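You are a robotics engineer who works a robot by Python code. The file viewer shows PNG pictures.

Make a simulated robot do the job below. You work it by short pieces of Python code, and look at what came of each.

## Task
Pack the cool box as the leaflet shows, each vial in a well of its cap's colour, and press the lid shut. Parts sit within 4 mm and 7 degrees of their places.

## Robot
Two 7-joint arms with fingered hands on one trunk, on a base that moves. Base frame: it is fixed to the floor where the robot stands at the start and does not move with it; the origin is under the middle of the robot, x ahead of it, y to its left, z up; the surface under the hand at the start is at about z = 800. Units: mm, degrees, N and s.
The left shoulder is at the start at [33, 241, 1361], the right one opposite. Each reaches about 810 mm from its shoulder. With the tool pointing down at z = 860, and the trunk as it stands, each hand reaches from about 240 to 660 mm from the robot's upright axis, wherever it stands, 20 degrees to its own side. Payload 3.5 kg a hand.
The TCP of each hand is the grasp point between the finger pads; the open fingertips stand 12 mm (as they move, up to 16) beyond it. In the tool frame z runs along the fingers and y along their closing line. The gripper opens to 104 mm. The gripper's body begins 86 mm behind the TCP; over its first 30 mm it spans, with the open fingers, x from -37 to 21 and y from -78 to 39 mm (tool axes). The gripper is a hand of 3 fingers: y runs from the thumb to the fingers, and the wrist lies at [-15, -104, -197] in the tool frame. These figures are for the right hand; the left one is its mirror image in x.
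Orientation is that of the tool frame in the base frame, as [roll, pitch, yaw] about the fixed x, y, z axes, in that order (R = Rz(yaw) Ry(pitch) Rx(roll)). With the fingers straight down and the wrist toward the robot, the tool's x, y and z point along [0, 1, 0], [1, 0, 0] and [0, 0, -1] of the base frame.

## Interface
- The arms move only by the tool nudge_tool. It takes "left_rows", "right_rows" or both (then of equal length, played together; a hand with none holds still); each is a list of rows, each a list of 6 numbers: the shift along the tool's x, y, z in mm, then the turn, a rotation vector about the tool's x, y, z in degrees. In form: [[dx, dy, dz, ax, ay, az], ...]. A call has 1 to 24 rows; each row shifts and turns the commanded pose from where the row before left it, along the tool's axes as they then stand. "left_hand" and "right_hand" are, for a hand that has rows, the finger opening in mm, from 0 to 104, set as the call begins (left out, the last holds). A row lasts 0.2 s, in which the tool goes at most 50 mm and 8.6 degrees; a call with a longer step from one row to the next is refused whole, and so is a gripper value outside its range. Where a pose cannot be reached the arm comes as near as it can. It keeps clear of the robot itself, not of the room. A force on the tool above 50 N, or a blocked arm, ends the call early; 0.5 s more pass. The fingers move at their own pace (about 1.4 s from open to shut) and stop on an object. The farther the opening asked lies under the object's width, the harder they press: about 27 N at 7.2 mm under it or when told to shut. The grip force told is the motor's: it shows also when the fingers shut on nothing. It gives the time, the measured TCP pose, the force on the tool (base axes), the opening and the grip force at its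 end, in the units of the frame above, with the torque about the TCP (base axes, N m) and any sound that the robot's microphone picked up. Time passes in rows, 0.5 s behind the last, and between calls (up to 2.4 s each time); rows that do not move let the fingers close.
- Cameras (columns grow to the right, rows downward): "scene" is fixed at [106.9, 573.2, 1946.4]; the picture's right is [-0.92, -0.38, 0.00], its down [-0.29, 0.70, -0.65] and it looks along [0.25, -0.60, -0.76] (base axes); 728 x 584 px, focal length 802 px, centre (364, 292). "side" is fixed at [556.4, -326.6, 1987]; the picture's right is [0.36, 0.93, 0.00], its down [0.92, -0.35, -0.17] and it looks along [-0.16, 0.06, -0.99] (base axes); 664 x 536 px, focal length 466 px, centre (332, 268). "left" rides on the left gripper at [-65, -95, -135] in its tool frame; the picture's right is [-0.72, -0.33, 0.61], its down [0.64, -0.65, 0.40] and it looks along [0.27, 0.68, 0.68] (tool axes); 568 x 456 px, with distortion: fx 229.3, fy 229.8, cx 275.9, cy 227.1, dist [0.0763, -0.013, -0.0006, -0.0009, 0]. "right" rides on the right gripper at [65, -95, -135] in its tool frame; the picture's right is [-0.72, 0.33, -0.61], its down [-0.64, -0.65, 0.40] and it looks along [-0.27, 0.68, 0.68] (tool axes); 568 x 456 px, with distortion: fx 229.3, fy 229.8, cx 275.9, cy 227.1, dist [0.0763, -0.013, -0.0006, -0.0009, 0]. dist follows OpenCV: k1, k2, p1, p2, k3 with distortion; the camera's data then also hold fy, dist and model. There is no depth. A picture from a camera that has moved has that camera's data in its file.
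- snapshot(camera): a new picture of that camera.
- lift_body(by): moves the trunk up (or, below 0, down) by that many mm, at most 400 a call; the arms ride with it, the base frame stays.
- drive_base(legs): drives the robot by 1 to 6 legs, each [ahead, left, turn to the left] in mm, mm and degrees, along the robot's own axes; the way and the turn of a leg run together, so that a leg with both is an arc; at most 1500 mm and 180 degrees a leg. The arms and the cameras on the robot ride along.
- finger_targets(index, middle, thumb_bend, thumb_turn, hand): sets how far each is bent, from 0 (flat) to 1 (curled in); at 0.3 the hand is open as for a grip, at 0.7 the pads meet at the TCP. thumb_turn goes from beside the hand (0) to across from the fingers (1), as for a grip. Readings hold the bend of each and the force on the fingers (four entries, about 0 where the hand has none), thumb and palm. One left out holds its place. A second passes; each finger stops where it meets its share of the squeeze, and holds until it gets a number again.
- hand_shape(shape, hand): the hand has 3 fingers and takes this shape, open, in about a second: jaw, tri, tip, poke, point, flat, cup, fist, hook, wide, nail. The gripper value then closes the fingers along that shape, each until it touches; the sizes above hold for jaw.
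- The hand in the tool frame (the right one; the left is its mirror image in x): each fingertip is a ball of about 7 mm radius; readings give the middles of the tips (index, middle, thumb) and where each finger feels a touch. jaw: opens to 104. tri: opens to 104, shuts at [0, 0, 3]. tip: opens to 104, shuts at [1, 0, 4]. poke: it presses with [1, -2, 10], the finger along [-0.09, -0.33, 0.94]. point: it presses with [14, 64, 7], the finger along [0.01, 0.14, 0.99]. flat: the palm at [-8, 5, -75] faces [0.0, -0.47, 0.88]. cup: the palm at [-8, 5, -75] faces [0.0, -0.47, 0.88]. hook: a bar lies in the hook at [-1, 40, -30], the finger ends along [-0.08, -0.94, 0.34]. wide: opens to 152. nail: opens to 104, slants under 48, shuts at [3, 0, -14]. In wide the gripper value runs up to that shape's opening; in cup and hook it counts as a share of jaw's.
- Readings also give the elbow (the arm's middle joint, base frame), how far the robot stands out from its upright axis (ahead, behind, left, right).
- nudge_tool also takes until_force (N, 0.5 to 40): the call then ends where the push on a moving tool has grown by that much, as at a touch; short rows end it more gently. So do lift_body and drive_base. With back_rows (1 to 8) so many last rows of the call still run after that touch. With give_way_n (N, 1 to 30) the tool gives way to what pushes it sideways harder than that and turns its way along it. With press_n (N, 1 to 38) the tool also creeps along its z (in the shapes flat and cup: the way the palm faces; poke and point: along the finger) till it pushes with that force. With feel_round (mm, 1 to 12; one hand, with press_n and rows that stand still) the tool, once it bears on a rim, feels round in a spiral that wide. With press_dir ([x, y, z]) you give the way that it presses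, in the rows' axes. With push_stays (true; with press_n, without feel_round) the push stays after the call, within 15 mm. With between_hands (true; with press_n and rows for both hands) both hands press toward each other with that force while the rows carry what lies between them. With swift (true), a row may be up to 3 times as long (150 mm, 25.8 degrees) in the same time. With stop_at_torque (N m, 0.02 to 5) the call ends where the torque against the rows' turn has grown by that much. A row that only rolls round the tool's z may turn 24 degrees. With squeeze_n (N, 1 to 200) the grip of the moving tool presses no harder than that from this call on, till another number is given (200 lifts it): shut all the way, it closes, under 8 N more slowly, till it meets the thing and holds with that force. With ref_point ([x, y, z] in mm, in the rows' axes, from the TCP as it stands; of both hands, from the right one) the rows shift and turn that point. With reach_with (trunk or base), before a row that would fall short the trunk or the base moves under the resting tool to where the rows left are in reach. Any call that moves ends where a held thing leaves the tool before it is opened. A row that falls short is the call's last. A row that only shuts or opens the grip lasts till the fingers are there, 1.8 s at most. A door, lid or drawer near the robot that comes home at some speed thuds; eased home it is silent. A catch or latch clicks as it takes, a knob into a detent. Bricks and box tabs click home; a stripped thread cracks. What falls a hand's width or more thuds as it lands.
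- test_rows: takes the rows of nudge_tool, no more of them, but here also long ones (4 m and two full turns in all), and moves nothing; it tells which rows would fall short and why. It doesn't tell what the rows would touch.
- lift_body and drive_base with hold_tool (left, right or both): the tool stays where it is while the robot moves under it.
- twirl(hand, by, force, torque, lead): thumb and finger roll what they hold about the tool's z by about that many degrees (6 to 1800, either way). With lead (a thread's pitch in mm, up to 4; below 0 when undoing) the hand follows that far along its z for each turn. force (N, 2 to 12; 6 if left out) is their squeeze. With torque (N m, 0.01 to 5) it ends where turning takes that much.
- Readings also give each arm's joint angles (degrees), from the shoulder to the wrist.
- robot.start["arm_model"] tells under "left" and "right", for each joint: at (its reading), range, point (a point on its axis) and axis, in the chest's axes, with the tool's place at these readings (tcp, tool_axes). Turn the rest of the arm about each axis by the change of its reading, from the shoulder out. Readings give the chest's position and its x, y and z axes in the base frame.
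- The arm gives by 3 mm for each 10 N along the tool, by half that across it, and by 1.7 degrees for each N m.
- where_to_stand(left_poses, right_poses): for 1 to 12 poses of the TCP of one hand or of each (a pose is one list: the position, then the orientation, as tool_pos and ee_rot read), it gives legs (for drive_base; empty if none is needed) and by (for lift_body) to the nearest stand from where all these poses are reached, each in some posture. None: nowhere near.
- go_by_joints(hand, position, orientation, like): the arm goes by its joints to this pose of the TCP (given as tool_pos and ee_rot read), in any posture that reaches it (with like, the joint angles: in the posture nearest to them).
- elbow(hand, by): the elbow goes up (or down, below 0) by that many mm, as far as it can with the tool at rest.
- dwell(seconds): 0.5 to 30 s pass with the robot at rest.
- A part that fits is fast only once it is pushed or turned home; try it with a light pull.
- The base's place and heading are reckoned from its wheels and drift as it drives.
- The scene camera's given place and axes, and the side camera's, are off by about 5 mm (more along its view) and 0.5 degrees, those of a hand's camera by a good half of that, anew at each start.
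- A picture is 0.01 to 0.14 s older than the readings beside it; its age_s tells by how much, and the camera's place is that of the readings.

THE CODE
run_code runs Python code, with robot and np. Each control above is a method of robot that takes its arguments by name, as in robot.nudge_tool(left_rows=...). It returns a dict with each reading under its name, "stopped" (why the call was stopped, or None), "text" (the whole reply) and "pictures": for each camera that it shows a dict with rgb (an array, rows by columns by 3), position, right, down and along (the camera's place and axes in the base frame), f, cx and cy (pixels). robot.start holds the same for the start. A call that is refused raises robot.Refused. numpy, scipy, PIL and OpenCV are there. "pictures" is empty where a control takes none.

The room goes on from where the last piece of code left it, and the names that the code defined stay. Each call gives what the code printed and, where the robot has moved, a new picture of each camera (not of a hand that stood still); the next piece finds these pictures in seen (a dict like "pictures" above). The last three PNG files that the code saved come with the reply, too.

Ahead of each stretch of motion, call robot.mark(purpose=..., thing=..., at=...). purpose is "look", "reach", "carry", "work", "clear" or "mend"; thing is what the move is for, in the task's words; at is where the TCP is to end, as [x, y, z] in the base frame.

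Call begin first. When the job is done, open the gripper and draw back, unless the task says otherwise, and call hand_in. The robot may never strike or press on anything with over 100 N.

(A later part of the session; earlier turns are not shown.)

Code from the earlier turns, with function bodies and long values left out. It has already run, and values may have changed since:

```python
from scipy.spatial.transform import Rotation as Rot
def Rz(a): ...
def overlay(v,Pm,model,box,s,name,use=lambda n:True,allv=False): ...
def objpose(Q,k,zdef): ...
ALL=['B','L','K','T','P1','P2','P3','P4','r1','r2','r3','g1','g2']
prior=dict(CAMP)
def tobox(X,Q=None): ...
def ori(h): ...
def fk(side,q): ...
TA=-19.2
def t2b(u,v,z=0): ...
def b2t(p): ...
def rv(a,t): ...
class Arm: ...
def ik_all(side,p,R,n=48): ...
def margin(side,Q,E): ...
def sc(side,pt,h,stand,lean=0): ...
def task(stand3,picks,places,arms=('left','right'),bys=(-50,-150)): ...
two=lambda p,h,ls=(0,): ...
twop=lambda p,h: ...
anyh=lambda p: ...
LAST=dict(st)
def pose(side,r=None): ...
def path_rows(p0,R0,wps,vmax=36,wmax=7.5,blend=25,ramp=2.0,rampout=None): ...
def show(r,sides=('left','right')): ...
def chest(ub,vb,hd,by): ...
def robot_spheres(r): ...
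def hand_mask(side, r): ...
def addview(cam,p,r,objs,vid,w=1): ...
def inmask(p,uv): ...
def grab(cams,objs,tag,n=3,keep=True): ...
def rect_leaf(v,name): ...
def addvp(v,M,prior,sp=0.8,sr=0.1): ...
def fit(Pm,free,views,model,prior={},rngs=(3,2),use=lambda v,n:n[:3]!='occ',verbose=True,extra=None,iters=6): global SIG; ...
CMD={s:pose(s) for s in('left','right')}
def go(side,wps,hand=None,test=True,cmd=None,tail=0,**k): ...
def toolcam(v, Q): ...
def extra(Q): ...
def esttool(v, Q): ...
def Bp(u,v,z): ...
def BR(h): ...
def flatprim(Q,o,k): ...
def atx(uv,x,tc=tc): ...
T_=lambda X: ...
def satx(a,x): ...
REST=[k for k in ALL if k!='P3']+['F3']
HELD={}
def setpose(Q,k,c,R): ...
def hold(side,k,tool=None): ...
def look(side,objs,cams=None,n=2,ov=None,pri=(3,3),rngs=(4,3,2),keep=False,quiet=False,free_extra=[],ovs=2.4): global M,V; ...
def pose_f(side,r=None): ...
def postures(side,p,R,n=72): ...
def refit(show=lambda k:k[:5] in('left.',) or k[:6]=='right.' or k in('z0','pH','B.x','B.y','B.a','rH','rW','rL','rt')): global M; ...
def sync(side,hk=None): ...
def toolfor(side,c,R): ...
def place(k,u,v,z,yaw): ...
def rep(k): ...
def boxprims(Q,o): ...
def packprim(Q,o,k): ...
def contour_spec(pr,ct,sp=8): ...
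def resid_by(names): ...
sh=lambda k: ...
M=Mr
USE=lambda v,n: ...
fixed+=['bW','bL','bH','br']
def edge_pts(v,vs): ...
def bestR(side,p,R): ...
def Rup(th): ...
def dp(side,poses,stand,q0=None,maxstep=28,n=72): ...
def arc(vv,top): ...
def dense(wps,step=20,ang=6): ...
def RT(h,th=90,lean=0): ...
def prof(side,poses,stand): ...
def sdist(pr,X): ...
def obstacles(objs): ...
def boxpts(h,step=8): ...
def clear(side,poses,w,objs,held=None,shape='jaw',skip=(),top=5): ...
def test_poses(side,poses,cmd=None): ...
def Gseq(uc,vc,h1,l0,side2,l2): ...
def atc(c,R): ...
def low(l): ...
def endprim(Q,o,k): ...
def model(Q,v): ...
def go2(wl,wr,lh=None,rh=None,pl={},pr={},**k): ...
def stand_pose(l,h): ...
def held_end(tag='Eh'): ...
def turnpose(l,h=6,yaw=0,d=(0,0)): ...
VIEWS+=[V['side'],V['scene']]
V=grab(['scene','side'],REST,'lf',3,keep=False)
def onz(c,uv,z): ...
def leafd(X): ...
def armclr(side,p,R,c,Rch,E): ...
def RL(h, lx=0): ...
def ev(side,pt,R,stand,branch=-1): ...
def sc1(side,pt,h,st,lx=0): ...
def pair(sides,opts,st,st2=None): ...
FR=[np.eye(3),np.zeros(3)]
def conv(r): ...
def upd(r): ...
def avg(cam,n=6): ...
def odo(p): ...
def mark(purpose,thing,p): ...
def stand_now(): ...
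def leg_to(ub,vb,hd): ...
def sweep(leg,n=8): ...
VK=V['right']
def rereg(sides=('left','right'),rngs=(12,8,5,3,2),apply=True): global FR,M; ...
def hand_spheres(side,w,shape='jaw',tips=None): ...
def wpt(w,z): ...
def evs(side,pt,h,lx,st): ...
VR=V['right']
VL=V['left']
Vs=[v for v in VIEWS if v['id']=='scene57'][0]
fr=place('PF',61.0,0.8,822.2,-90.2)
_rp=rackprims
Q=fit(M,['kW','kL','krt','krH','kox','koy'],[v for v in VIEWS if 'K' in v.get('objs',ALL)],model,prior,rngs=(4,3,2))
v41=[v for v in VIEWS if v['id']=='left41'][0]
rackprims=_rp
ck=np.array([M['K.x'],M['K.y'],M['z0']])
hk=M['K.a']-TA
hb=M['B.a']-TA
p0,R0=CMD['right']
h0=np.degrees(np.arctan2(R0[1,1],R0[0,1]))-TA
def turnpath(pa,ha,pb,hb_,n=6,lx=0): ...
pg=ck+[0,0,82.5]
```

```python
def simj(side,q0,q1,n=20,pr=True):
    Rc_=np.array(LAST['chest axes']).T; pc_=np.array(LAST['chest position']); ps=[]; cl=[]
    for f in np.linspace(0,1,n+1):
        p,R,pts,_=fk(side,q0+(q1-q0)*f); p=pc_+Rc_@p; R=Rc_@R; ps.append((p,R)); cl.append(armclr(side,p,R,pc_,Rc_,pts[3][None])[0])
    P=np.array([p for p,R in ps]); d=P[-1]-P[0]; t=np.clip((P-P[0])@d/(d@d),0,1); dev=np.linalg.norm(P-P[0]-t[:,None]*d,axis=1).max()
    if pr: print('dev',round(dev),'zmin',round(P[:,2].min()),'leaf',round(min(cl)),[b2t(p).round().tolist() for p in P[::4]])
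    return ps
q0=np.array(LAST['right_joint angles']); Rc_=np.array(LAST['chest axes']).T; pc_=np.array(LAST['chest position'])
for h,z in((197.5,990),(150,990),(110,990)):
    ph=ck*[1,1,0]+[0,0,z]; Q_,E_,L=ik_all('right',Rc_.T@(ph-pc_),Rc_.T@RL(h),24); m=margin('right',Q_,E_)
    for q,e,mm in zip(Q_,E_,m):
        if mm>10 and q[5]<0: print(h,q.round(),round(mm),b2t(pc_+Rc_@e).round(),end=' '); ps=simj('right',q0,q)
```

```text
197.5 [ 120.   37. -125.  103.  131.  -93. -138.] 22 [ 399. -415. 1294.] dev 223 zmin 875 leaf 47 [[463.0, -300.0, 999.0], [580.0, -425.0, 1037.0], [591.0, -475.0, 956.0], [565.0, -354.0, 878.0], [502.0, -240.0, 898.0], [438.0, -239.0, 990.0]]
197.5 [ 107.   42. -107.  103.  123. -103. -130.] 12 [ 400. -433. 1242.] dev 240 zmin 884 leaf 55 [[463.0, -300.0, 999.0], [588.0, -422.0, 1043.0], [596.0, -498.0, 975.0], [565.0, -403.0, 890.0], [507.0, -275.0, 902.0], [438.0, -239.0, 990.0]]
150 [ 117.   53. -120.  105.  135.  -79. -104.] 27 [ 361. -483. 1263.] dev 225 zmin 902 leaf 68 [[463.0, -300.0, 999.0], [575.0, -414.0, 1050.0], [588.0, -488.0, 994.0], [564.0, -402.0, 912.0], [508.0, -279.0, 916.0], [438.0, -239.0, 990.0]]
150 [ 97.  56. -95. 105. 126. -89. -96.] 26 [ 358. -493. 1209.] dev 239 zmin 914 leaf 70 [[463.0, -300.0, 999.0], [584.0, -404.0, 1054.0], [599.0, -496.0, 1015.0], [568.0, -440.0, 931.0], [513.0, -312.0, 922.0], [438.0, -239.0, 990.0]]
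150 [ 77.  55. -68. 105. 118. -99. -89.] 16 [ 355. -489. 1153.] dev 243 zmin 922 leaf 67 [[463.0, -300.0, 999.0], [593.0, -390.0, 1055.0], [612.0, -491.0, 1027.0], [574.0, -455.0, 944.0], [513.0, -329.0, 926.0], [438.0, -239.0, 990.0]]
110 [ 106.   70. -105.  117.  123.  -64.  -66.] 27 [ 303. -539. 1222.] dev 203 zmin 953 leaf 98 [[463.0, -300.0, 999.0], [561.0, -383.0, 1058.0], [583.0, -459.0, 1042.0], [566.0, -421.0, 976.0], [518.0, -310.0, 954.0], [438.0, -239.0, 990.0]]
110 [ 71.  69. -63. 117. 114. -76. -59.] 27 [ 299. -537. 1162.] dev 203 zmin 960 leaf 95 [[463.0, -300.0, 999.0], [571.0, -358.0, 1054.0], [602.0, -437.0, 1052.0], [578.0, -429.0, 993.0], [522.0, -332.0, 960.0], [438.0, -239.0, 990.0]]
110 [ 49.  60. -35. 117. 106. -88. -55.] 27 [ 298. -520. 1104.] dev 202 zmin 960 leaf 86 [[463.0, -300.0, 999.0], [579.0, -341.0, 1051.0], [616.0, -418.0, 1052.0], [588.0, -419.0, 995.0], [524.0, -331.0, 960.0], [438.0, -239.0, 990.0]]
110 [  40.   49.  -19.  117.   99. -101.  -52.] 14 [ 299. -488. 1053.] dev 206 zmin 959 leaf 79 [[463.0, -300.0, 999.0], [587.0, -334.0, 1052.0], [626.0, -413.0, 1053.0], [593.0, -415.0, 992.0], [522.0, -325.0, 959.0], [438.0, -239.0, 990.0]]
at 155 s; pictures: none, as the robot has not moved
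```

```python
def simv(side,q0,q1,n=16):
    ps=[];cl=[]
    for f in np.linspace(0,1,n+1):
        p,R,pts,_=fk(side,q0+(q1-q0)*f); p=pc_+Rc_@p; R=Rc_@R; ps.append(p); cl.append(armclr(side,p,R,pc_,Rc_,pts[3][None])[0])
    P=np.array(ps); d=P[-1]-P[0]; t=np.clip((P-P[0])@d/(d@d+1e-9),0,1)
    return np.linalg.norm(P-P[0]-t[:,None]*d,axis=1).max(),min(P[0,2],P[-1,2])-P[:,2].min(),min(cl),P[:,2].min()
out=[]
for pt in[(437,-239,950),(437,-239,990),(450,-260,960),(437,-280,970)]:
  for h in(80,100,120,140):
    Q_,E_,L=ik_all('right',Rc_.T@(t2b(*pt)-pc_),Rc_.T@RL(h),24); m=margin('right',Q_,E_)
    for q,e,mm in zip(Q_,E_,m):
        if mm>15 and q[5]<0: out.append((np.round(simv('right',q0,q)).tolist(),pt,h,q.round().tolist(),round(mm)))
for o in sorted(out,key=lambda o:o[0][0])[:25]: print(o)
```

```text
([142.0, 3.0, 109.0, 947.0], (437, -239, 950), 80, [46.0, 75.0, -47.0, 128.0, 94.0, -59.0, -29.0], 16)
([145.0, 5.0, 97.0, 945.0], (437, -239, 950), 80, [25.0, 64.0, -20.0, 128.0, 88.0, -73.0, -29.0], 16)
([154.0, 3.0, 121.0, 947.0], (437, -239, 950), 80, [102.0, 78.0, -109.0, 128.0, 101.0, -45.0, -32.0], 16)
([154.0, 4.0, 111.0, 966.0], (437, -280, 970), 80, [33.0, 82.0, -31.0, 126.0, 103.0, -60.0, -38.0], 18)
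([157.0, 7.0, 89.0, 943.0], (437, -239, 950), 80, [20.0, 51.0, -8.0, 128.0, 82.0, -86.0, -30.0], 16)
([157.0, 4.0, 99.0, 966.0], (437, -280, 970), 80, [17.0, 69.0, -7.0, 126.0, 96.0, -74.0, -36.0], 18)
([162.0, 4.0, 107.0, 956.0], (450, -260, 960), 80, [48.0, 77.0, -47.0, 124.0, 99.0, -60.0, -35.0], 20)
([162.0, 5.0, 94.0, 955.0], (450, -260, 960), 80, [26.0, 66.0, -18.0, 124.0, 93.0, -73.0, -33.0], 20)
([170.0, 5.0, 92.0, 965.0], (437, -280, 970), 80, [15.0, 56.0, 2.0, 126.0, 90.0, -88.0, -35.0], 18)
([171.0, 9.0, 83.0, 941.0], (437, -239, 950), 80, [19.0, 38.0, 1.0, 128.0, 77.0, -100.0, -33.0], 15)
([173.0, 7.0, 87.0, 953.0], (450, -260, 960), 80, [21.0, 54.0, -6.0, 124.0, 86.0, -87.0, -34.0], 20)
([177.0, 8.0, 116.0, 952.0], (450, -260, 960), 80, [113.0, 79.0, -119.0, 124.0, 108.0, -46.0, -39.0], 20)
([180.0, 16.0, 85.0, 934.0], (437, -239, 950), 100, [37.0, 61.0, -30.0, 120.0, 98.0, -80.0, -50.0], 24)
([181.0, 15.0, 95.0, 935.0], (437, -239, 950), 100, [59.0, 71.0, -58.0, 120.0, 106.0, -67.0, -52.0], 24)
([184.0, 18.0, 101.0, 932.0], (437, -239, 950), 100, [99.0, 73.0, -104.0, 120.0, 115.0, -55.0, -58.0], 24)
([187.0, 21.0, 93.0, 969.0], (437, -239, 990), 100, [44.0, 63.0, -30.0, 121.0, 103.0, -83.0, -46.0], 23)
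([188.0, 18.0, 77.0, 932.0], (437, -239, 950), 100, [29.0, 50.0, -15.0, 120.0, 91.0, -94.0, -48.0], 21)
([188.0, 21.0, 103.0, 969.0], (437, -239, 990), 100, [67.0, 72.0, -60.0, 121.0, 110.0, -70.0, -50.0], 23)
([190.0, 26.0, 108.0, 964.0], (437, -239, 990), 100, [109.0, 73.0, -109.0, 121.0, 120.0, -58.0, -56.0], 23)
([193.0, 23.0, 85.0, 967.0], (437, -239, 990), 100, [35.0, 51.0, -15.0, 121.0, 96.0, -97.0, -43.0], 18)
([193.0, 15.0, 89.0, 955.0], (437, -280, 970), 100, [33.0, 67.0, -22.0, 118.0, 105.0, -83.0, -55.0], 26)
([194.0, 47.0, 82.0, 903.0], (437, -239, 950), 120, [120.0, 61.0, -131.0, 112.0, 133.0, -57.0, -85.0], 16)
([198.0, 17.0, 83.0, 943.0], (450, -260, 960), 100, [39.0, 64.0, -30.0, 116.0, 102.0, -82.0, -53.0], 28)
([200.0, 16.0, 104.0, 954.0], (437, -280, 970), 100, [59.0, 77.0, -55.0, 118.0, 113.0, -70.0, -59.0], 26)
([201.0, 17.0, 93.0, 943.0], (450, -260, 960), 100, [63.0, 73.0, -60.0, 116.0, 110.0, -69.0, -57.0], 28)
at 155 s; pictures: none, as the robot has not moved
```

```python
def gojoints(side,p,R,like):
    r=upd(robot.go_by_joints(hand=side,position=odo(p),orientation=Rot.from_matrix(FR[0].T@R).as_euler('xyz',degrees=True).tolist(),like=[float(x) for x in like]))
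    CMD[side]=(np.array(p),R) if not r['stopped'] else pose(side); show(r,[side]); print('err',(pose(side)[0]-p).round(1),r['clock']); return r
ph=t2b(437,-239,985); Rh=RL(90)
Q_,E_,L=ik_all('right',Rc_.T@(ph-pc_),Rc_.T@Rh,48); i=abs(Q_-[45,70,-40,124,100,-70,-38]).max(1).argmin(); print(Q_[i].round(),np.round(simv('right',q0,Q_[i])))
mark('reach','vial rack',ck+[0,0,82.5])
r=gojoints('right',ph,Rh,Q_[i]); print(LAST['right_elbow'])
```

```text
[ 46.  70. -36. 125. 101. -72. -38.] [168.  12. 103. 973.]
right pos [334.46, -369.23, 984.5] rot [179.8, -0.1, 160.69] F [-0.8, -0.1, -0.5] T [0.04, 0.01, -0.03] w 48.7 gf 0.0
   tips [[5.9, 32.1, 5.7], [-10.7, 32.6, 3.9], [-0.6, -32.6, 3.7]] ff [0.1, 0.2, 0.0, 0.0, 0.0, 0.1] q [43.6, 69.0, -34.4, 124.9, 100.6, -72.8, -37.6]
err [ 0.4  0.2 -0.5] 157.8
[72.8, -602.6, 1126.4]
at 158 s; pictures: scene, right, side
```

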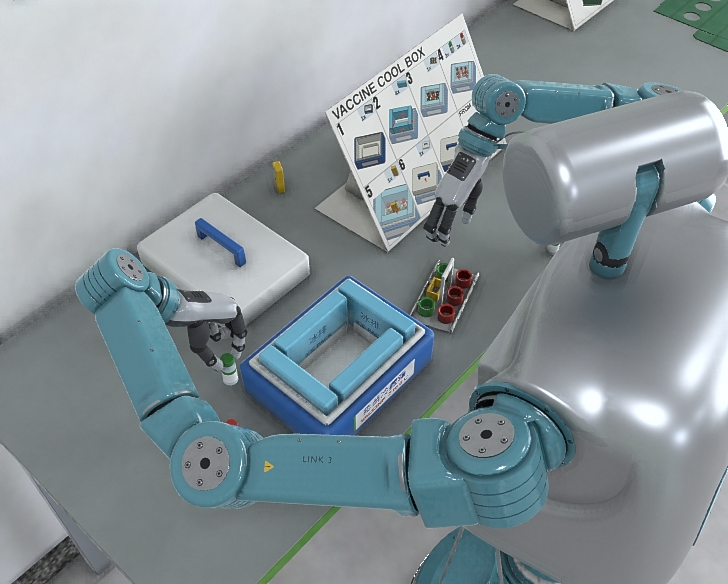

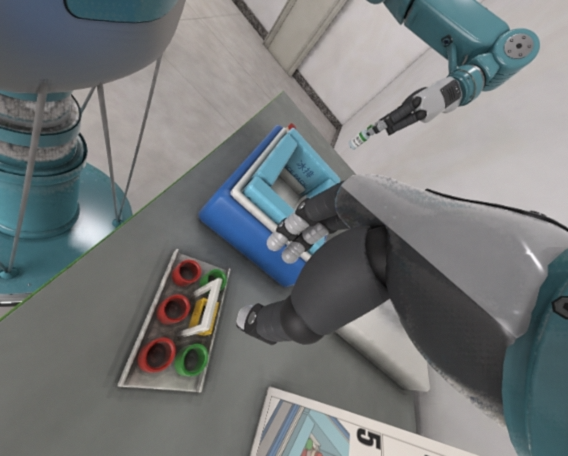

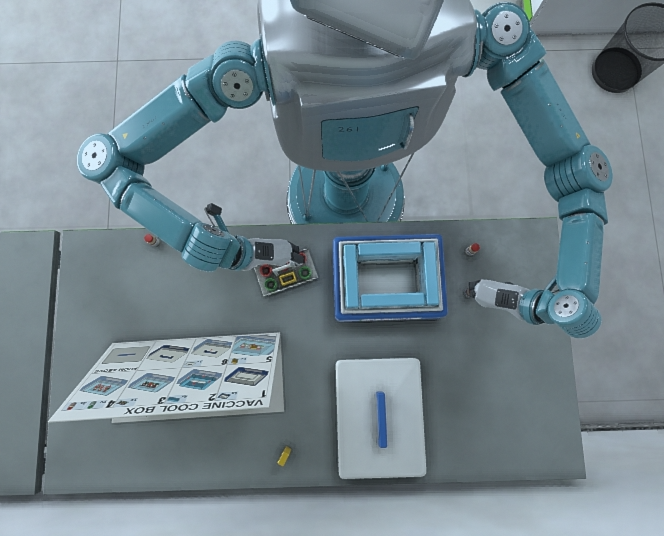

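```python
look('right',REST,keep=True,quiet=True); refit(show=lambda k:k[:2]=='K.' or k[:2]=='kh'); sync('right')
ck=np.array([M['K.x'],M['K.y'],M['z0']]); hk=M['K.a']-TA; p0,R0=CMD['right']; pg=ck+[0,0,M['khH']-6.2+3.8]; print(pg)
for lx in(0,10,-10):
  for mid in(60,100):
    h1=hk+180; W_=turnpath(p0,90,pg+[0,0,35],h1,4,lx)+[(pg,RL(h1,lx))]+[(pg+[0,0,120],RL(h1,lx))]+turnpath(pg+[0,0,120],h1,Bp(0,0,1005),mid,5,lx)+turnpath(Bp(0,0,1005),mid,Bp(0,0,1000),0,4,lx)+[(Bp(0,0,950),RL(0,lx)),(Bp(0,0,904),RL(0,lx))]
    print(lx,mid,end=' '); test_poses('right',W_)
    b,qs=dp('right',dense([CMD['right']]+W_,20,7),None,q0=np.array(LAST['right_joint angles']),maxstep=20,n=144); print(round(b),qs[::-8][::-1].round().astype(int).tolist() if b>-50 else '')
```

```text
[('scene0', 668, 0.12), ('side0', 765, 0.14), ('left0', 382, 0.11), ('right0', 439, 0.14), ('left1', 287, 0.14), ('right1', 287, 0.14), ('scene1', 576, 0.11), ('right2', 185, 0.12), ('right3', 385, 0.14), ('side3', 717, 0.16), ('left4', 106, 0.12), ('left15', 403, 0.12), ('side15', 686, 0.16), ('left19', 137, 0.22), ('scene19', 501, 0.13), ('side19', 647, 0.16), ('left20', 468, 0.16), ('side20', 600, 0.16), ('scene20', 413, 0.14), ('right23', 160, 0.27), ('left24', 398, 0.19), ('right27', 282, 0.11), ('right29', 284, 0.17), ('right30', 58, 0.24), ('right31', 70, 0.3), ('right35', 270, 0.14), ('side35', 557, 0.17), ('scene35', 563, 0.14), ('right38', 363, 0.18), ('left41', 251, 0.17), ('right42', 411, 0.21), ('left43', 246, 0.17), ('left44', 63, 0.06), ('left46', 330, 0.21), ('left47', 268, 0.22), ('left51', 178, 0.11), ('left52', 157, 0.14), ('right57', 294, 0.15), ('scene57', 414, 0.18), ('side57', 527, 0.22), ('left58', 371, 0.19), ('right59', 272, 0.13)]
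K.x 335.10±0.22; K.y -369.54±0.21; K.a -1.69±0.06; khL 51.82±0.14; khW 6.05±0.11; khH 85.31±0.21; khT 12.49±0.40; khP 5.90±0.12
[ 335.10357055 -369.5391439   882.6900083 ]
0 60 every row is in reach
19 [[74, 62, -71, 110, 115, -84, -79], [97, 44, -107, 100, 118, -94, -124], [114, 38, -123, 103, 126, -92, -136], [112, 39, -113, 99, 137, -80, -101], [83, 39, -74, 111, 98, -66, -26], [90, 25, -84, 119, 56, -72, 54], [100, 13, -95, 117, 54, -93, 103], [91, 8, -106, 110, 44, -92, 116]]
0 100 every row is in reach
19 [[69, 64, -65, 112, 114, -82, -72], [93, 47, -101, 100, 118, -94, -118], [111, 37, -123, 102, 124, -90, -137], [108, 36, -107, 96, 134, -87, -104], [91, 30, -84, 100, 108, -64, -40], [84, 27, -77, 116, 62, -70, 34], [100, 14, -96, 118, 54, -91, 101], [91, 8, -106, 110, 44, -92, 116]]
10 60 every row is in reach
19 [[65, 67, -63, 116, 113, -77, -84], [94, 50, -103, 101, 120, -92, -132], [112, 43, -121, 101, 129, -91, -145], [111, 46, -111, 105, 136, -74, -106], [82, 42, -74, 120, 87, -62, -22], [95, 20, -90, 120, 51, -79, 57], [113, 4, -106, 111, 66, -88, 104], [98, -1, -112, 103, 55, -93, 114]]
10 100 every row is in reach
19 [[63, 70, -60, 118, 112, -73, -78], [90, 52, -96, 102, 120, -92, -126], [109, 43, -121, 101, 127, -90, -146], [109, 42, -108, 101, 136, -80, -111], [84, 33, -76, 109, 94, -64, -36], [91, 24, -86, 120, 55, -72, 41], [110, 5, -104, 112, 62, -91, 101], [98, -1, -112, 103, 55, -93, 114]]
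-10 60 every row is in reach
19 [[79, 56, -77, 103, 118, -90, -74], [105, 36, -118, 98, 121, -92, -119], [116, 31, -127, 103, 125, -92, -129], [102, 35, -100, 93, 131, -93, -89], [88, 37, -81, 102, 110, -67, -30], [72, 26, -66, 117, 58, -77, 43], [95, 20, -92, 122, 49, -87, 105], [80, 16, -97, 116, 32, -91, 113]]
-10 100 every row is in reach
19 [[76, 58, -73, 105, 117, -88, -68], [102, 39, -114, 98, 122, -93, -114], [113, 31, -127, 102, 123, -91, -129], [108, 29, -109, 91, 135, -92, -99], [83, 24, -73, 90, 108, -79, -39], [89, 30, -83, 112, 75, -58, 32], [96, 21, -92, 122, 49, -85, 103], [80, 16, -97, 116, 32, -91, 113]]
at 158 s; pictures: scene, side
```

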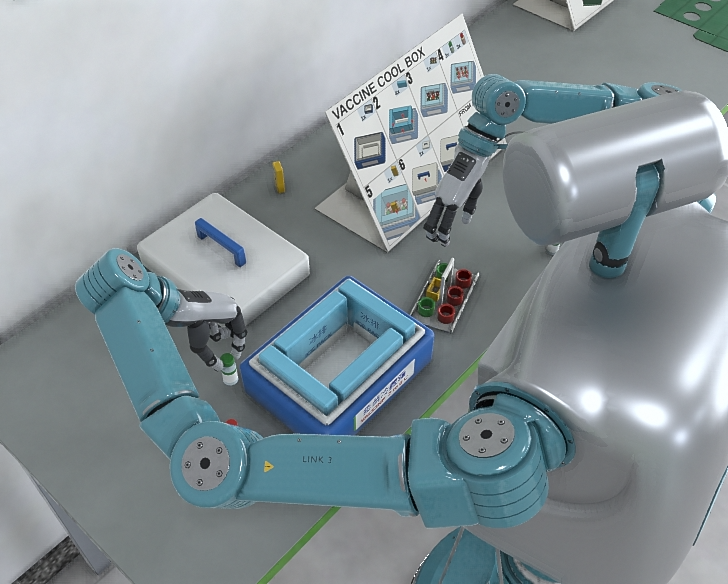

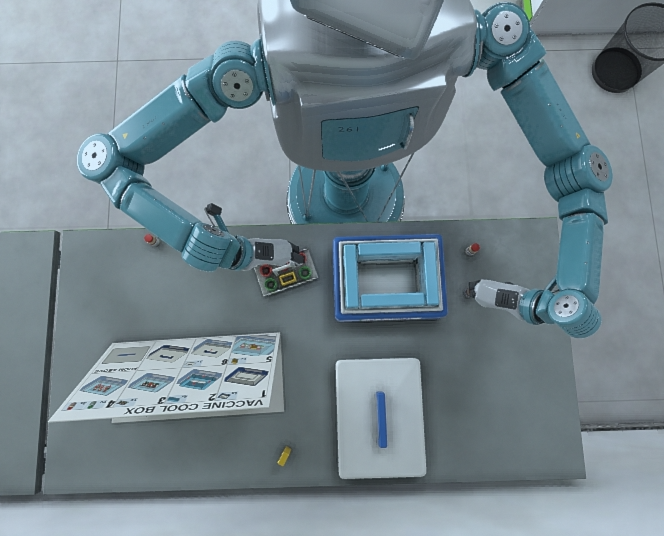

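```python
h1=hk+180
wr=turnpath(p0,90,pg+[0,0,28],h1,3)+[(pg,RL(h1))]
clear('right',dense([CMD['right']]+wr,8),28,REST)
r=go('right',wr,hand=28,vmax=12,wmax=8.4,blend=10,ramp=1.5,rampout=1.5)
look('right',REST,cams=['side','scene'],keep=True,ov=(150,130,450,400),ovs=4.2,free_extra=['K.x','K.y','K.a']); sync('right')
ck=np.array([M['K.x'],M['K.y'],M['z0']]); print('bar in tool',(CMD['right'][1].T@(ck+[0,0,M['khH']-6.2]-CMD['right'][0])).round(1))
```

```text
clear: Kbar/thumb 10.5@21, Kbar/index 11.0@22, Kbar/middle 11.0@22, Kpost1/middle 14.3@22, Kpost-1/index 16.9@22 of 23
right pos [335.25, -370.03, 882.1] rot [-179.8, -0.2, -91.91] F [-0.4, 0.1, -0.5] T [-0.04, 0.0, -0.01] w 27.0 gf 0.0
   tips [[6.4, 21.3, 4.1], [-10.9, 20.7, 4.5], [-0.3, -21.9, 3.4]] ff [0.0, 0.0, 0.0, 0.1, 0.0, 0.0] q [83.2, 41.4, -95.3, 98.2, 104.6, -102.1, -131.4]
  | right joints allow a turn about the tool's z of: [270.0, -70.0]
   err [ 0.1 -0.5 -0.6] [-0.21 -0.19 -0.22] rows 17 t 161.7
[('right60', 145, 0.19), ('side60', 420, 0.19), ('scene60', 384, 0.17)]
K.x 335.32±0.15; K.y -369.54±0.24; K.a -1.57±0.18
tool [ 334.3 -371.   881.8] box [ -28.7 -257.8  881.8] vs cmd [-0.8 -1.5 -0.9] [-0.09 -0.21 -0.03] vs reading [-0.9 -1.  -0.3]
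bar in tool [-1.5 -0.9  2.9]
at 162 s; pictures: scene, right, side, a.png
```

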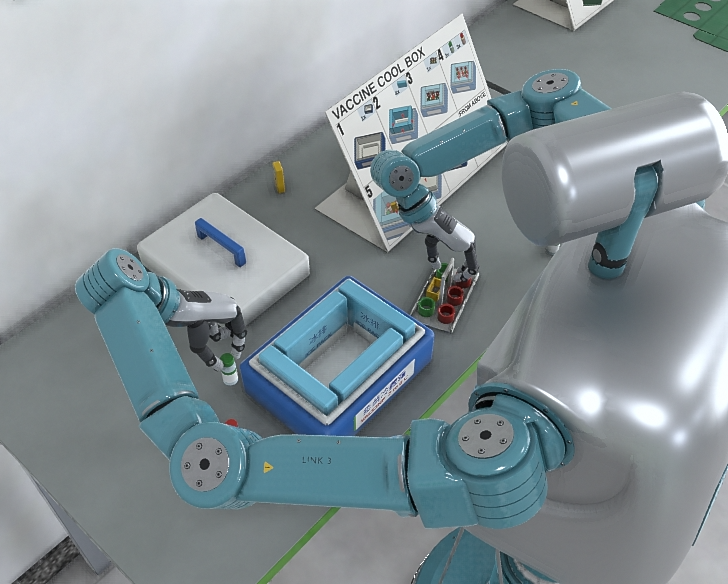

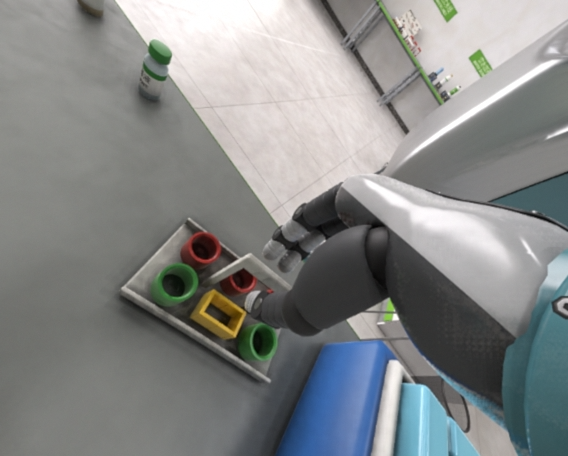

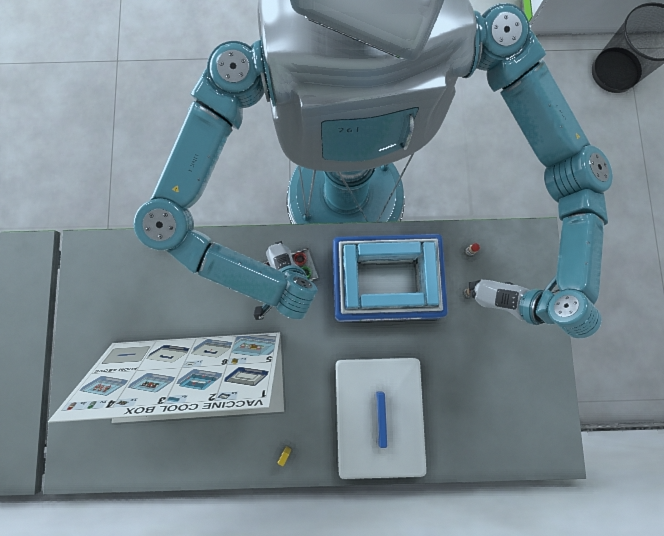

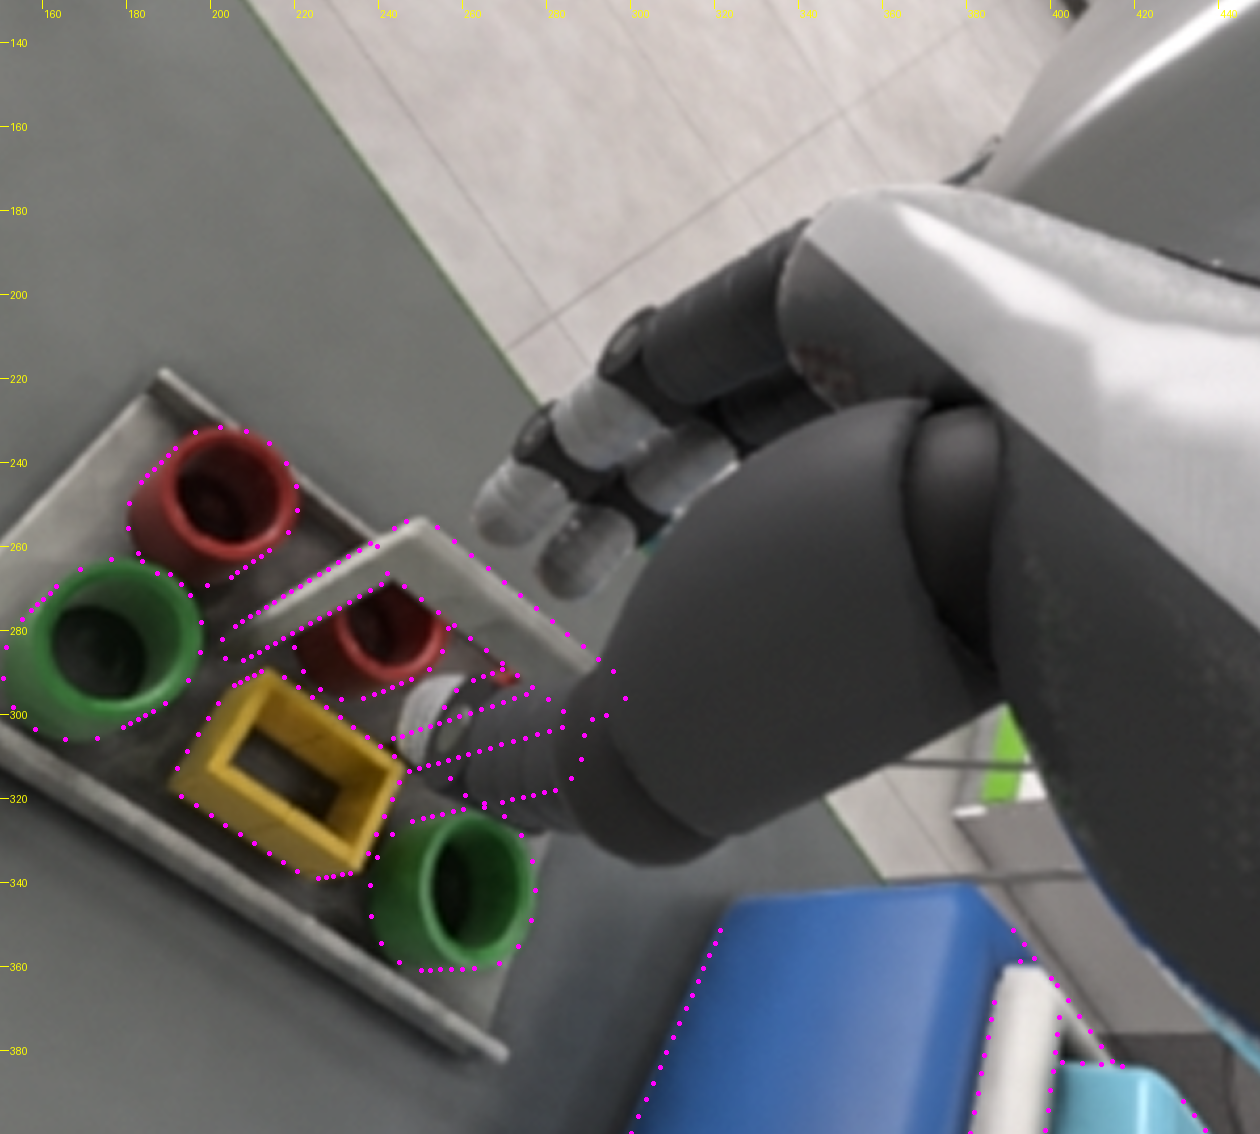

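```python
p0,R0=CMD['right']
r=go('right',[(p0+R0@[-1.0,-0.5,-0.6],R0)],hand=0,squeeze_n=15,tail=5,ramp=0,test=False); print(r['right_touch'])
hold('right','K'); REST.remove('K')
look('right',REST,cams=['side','scene'],ov=(110,190,350,400),ovs=5.5); sync('right')
```

```text
right pos [336.46, -368.34, 883.8] rot [-179.8, -0.2, -91.91] F [0.2, 0.4, -1.6] T [0.01, 0.02, -0.01] w 1.5 gf 15.2
   tips [[5.9, 6.7, 4.3], [-11.3, 7.1, 3.6], [-0.7, -8.7, 3.4]] ff [8.5, 5.8, 0.0, 0.0, 14.4, 0.0] q [83.2, 41.2, -95.2, 98.1, 104.8, -102.2, -131.2]
  | right joints allow a turn about the tool's z of: [270.0, -70.0]
   err [1.6 1.7 1.4] [-0.12  0.02 -0.19] rows 6 t 163.3
[[6.2, 2.2, 4.3], [-10.6, 2.3, 4.6], [0.1, -4.6, 2.6]]
[('right61', 163, 0.19), ('side61', 420, 0.18), ('scene61', 370, 0.15)]

held in tool [-0.1 -2.  82.6] box frame [ -26.3 -255.9  800. ] yaw 15.70 tilt -0.10 -0.29 sig [np.float64(0.23), np.float64(0.27), np.float64(0.3), np.float64(0.18), np.float64(0.27), np.float64(0.36)]
tool [ 335.1 -369.9  882.6] box [ -28.4 -256.5  882.6] vs cmd [0.3 0.2 0.2] [ 0.01  0.07 -0.03] vs reading [-1.4 -1.5 -1.2]
held [-0.1 -2.  82.6] box [ -26.3 -255.9  800. ] yaw 15.70 tilt -0.10 -0.29
at 163 s; pictures: scene, right, side, a.png
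```

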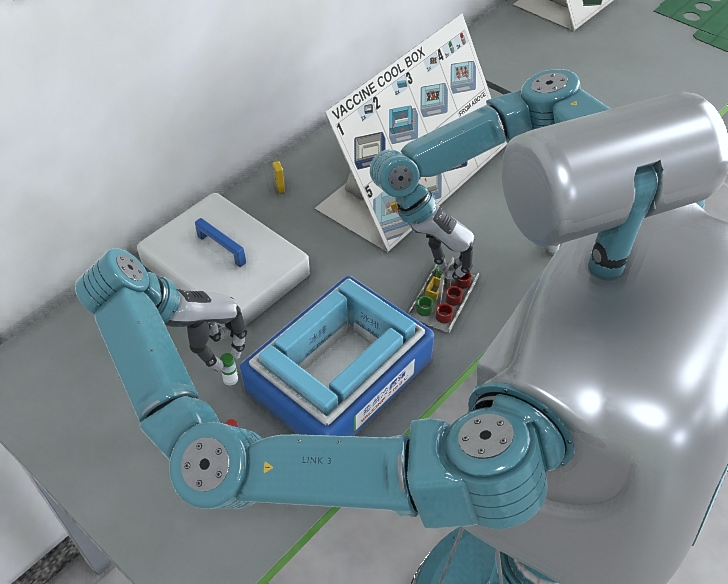

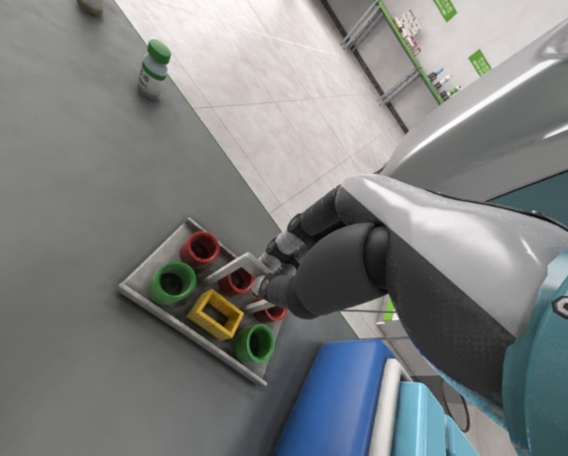

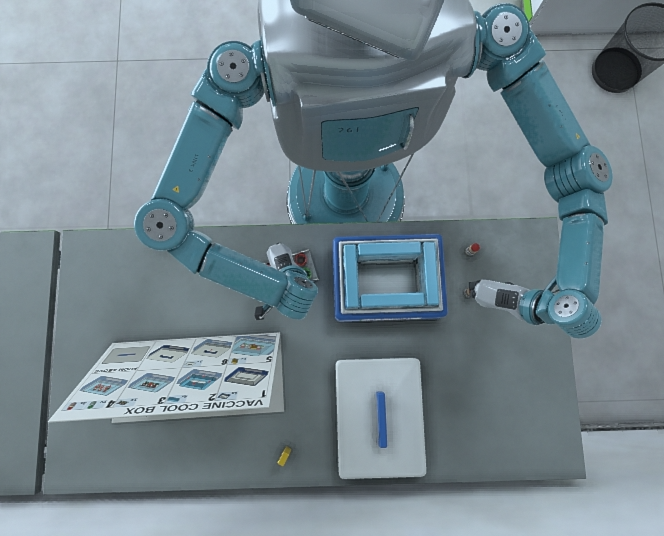

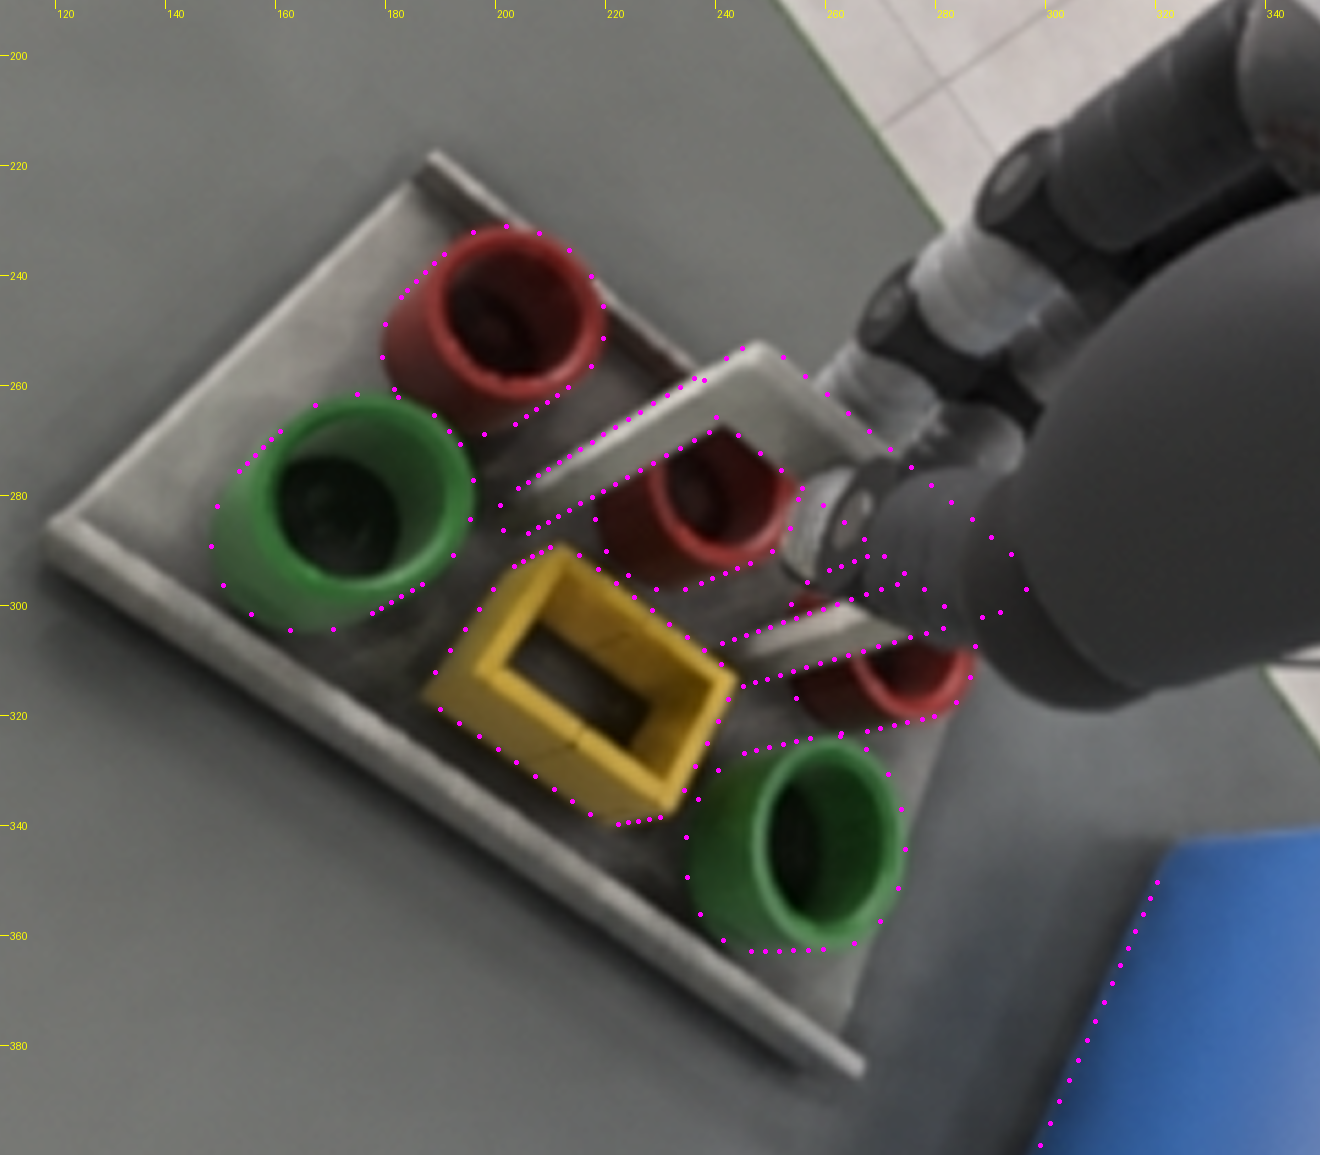

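```python
p0,R0=CMD['right']
mark('carry','vial rack',Bp(0,0,904.5))
r=go('right',[(p0+[0,0,35],R0)],vmax=14,ramp=2,rampout=1); print(r['right_touch'])
look('right',REST,cams=['side','scene'],ov=(110,190,350,400),ovs=5.5,rngs=(8,5,3,2),pri=(4,5)); sync('right')
```

```text
right pos [337.16, -368.94, 917.8] rot [-179.8, -0.2, -91.91] F [0.1, -0.5, -1.3] T [-0.02, 0.01, 0.03] w 0.1 gf 15.4
   tips [[5.9, 6.7, 4.3], [-12.3, 6.8, 3.9], [-0.7, -8.7, 3.4]] ff [9.2, 5.4, 0.0, 0.1, 14.5, 0.0] q [87.1, 42.2, -94.1, 100.6, 108.6, -104.9, -129.0]
  | right joints allow a turn about the tool's z of: [160.0, -70.0]
   err [2.1 0.9 0.2] [-0.13 -0.05 -0.16] rows 4 t 164.5
[[7.2, 2.0, 4.0], [-11.2, 0.8, 4.0], [0.4, -4.0, 2.4]]
[('right62', 170, 0.17), ('side62', 421, 0.19), ('scene62', 372, 0.15)]

held in tool [-1.6 -4.2 82.9] box frame [ -24.5 -253.   835.4] yaw 14.40 tilt 0.98 -1.77 sig [np.float64(0.25), np.float64(0.27), np.float64(0.3), np.float64(0.18), np.float64(0.28), np.float64(0.43)]
tool [ 335.4 -369.1  918.3] box [ -28.3 -255.7  918.3] vs cmd [0.3 0.7 0.7] [ 0.03 -0.03  0.05] vs reading [-1.8 -0.2  0.5]
held [-1.6 -4.2 82.9] box [ -24.5 -253.   835.4] yaw 14.40 tilt 0.98 -1.77
at 165 s; pictures: scene, right, side, a.png
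```

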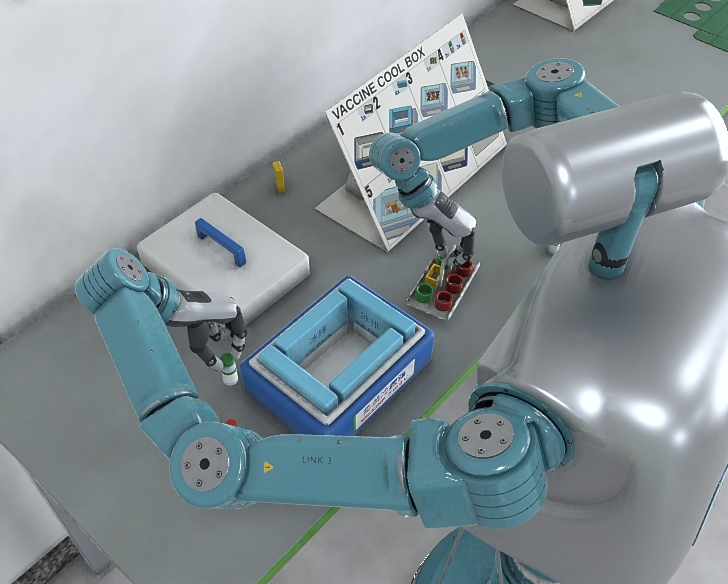

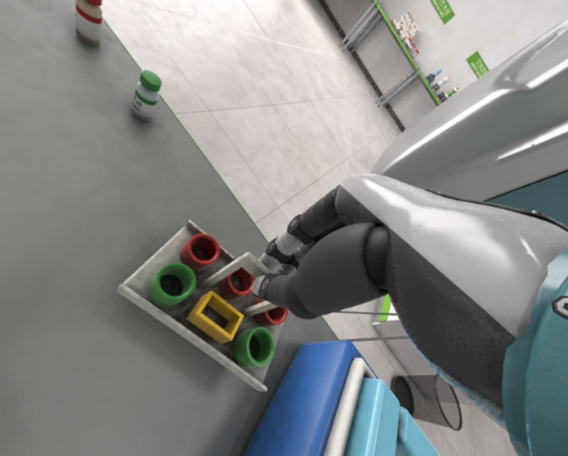

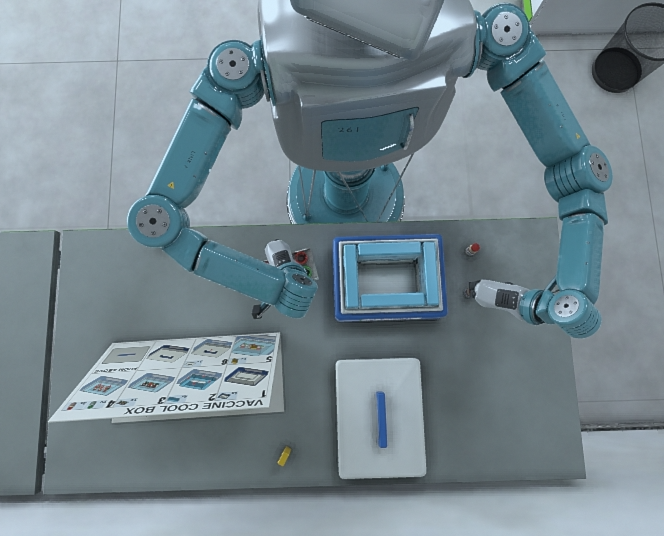

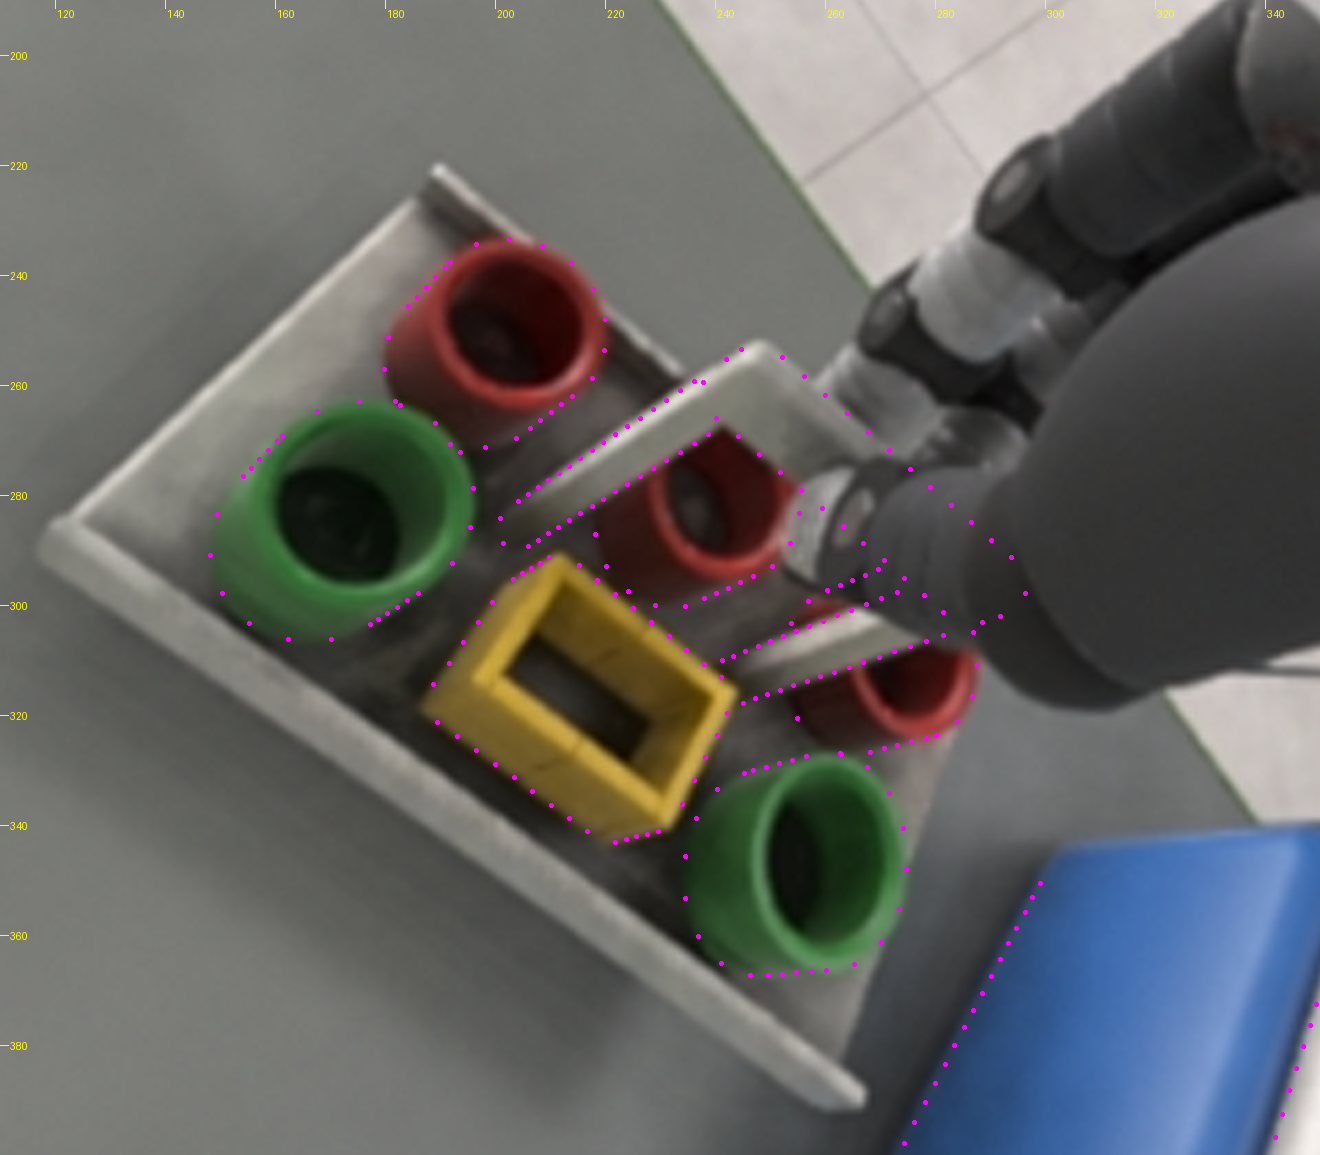

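```python
p0,R0=CMD['right']; pf,Rf=toolfor('right',Bp(0,0,920),Rz(M['B.a']+180)); hf=np.degrees(np.arctan2(Rf[1,1],Rf[0,1]))-TA; print(tobox(pf),hf)
pm=Bp(-10,-150,1012)
w1=[(p0+[0,0,65]+t2b(0,10,0),RL(160)),(pm,RL(105))]; w2=[(Bp(-3,-40,1012),RL(50)),(pf,Rf)]
hc,hR,_=HELD['right']; hpts=hc+(boxpts((41,75,13))+[0,0,13])@hR.T
clear('right',dense([CMD['right']]+w1+w2,8),2,REST,hpts)
test_poses('right',dense([CMD['right']]+w1+w2+[(pf-[0,0,98],Rf)],45,14)[1:])
r=go('right',w1,vmax=25,wmax=7.5,ramp=2,rampout=1)
if not r['stopped']: r=go('right',w2,vmax=25,wmax=7.5,ramp=1,rampout=2.5)
look('right',REST,cams=['side','scene'],keep=True,ov=(60,130,400,440),ovs=4,rngs=(8,5,3,2),pri=(4,5)); sync('right')
```

```text
[1.84421761e+00 3.02735661e-01 1.00298780e+03] 3.09210769050199
clear: PR/held 14.1@17, PF/held 14.4@43, PN/held 14.8@43, PL/held 15.4@44, By-1/held 26.0@14 of 45
every row is in reach
right pos [388.6, -274.33, 1012.2] rot [179.6, 0.1, 175.69] F [0.0, -0.6, 0.1] T [0.01, -0.04, 0.02] w 1.1 gf 15.1
   tips [[5.8, 6.2, 3.3], [-11.8, 6.3, 4.2], [-0.7, -8.7, 3.4]] ff [9.7, 5.2, 0.0, 0.1, 14.9, 0.0] q [97.2, 53.0, -89.6, 114.3, 114.4, -61.0, -42.5]
  | right joints allow a turn about the tool's z of: [170.0, -160.0]
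   err [1.4 0.8 0.2] [ 0.39 -0.13 -0.11] rows 14 t 167.8
right pos [449.2, -137.84, 1002.9] rot [178.4, -0.8, 73.79] F [0.4, -0.1, -0.7] T [0.01, -0.04, 0.01] w 1.1 gf 14.6
   tips [[5.8, 6.2, 3.3], [-11.8, 6.3, 4.2], [-0.7, -8.7, 3.4]] ff [9.6, 5.1, 0.0, 0.0, 14.8, 0.1] q [100.6, 10.6, -95.3, 116.2, 54.6, -97.0, 109.7]
  | right joints allow a turn about the tool's z of: [80.0, -250.0]
   err [ 1.7 -0.9 -0.1] [-0.11  0.07 -0.13] rows 16 t 171.3
[('right63', 340, 0.17), ('side63', 473, 0.19), ('scene63', 333, 0.16)]

held in tool [ 1.1 -6.1 82.7] box frame [-6.000e-01  2.100e+00  9.202e+02] yaw 181.37 tilt -1.66 -1.23 sig [np.float64(0.22), np.float64(0.27), np.float64(0.41), np.float64(0.16), np.float64(0.29), np.float64(0.45)]
tool [ 449.1 -137.5 1003. ] box [3.500e+00 3.000e-01 1.003e+03] vs cmd [ 1.6 -0.6  0.1] [-0.19  0.27  0.15] vs reading [-0.1  0.3  0.1]
held [ 1.1 -6.1 82.7] box [-6.000e-01  2.100e+00  9.202e+02] yaw 181.37 tilt -1.66 -1.23
at 171 s; pictures: scene, right, side, a.png
```

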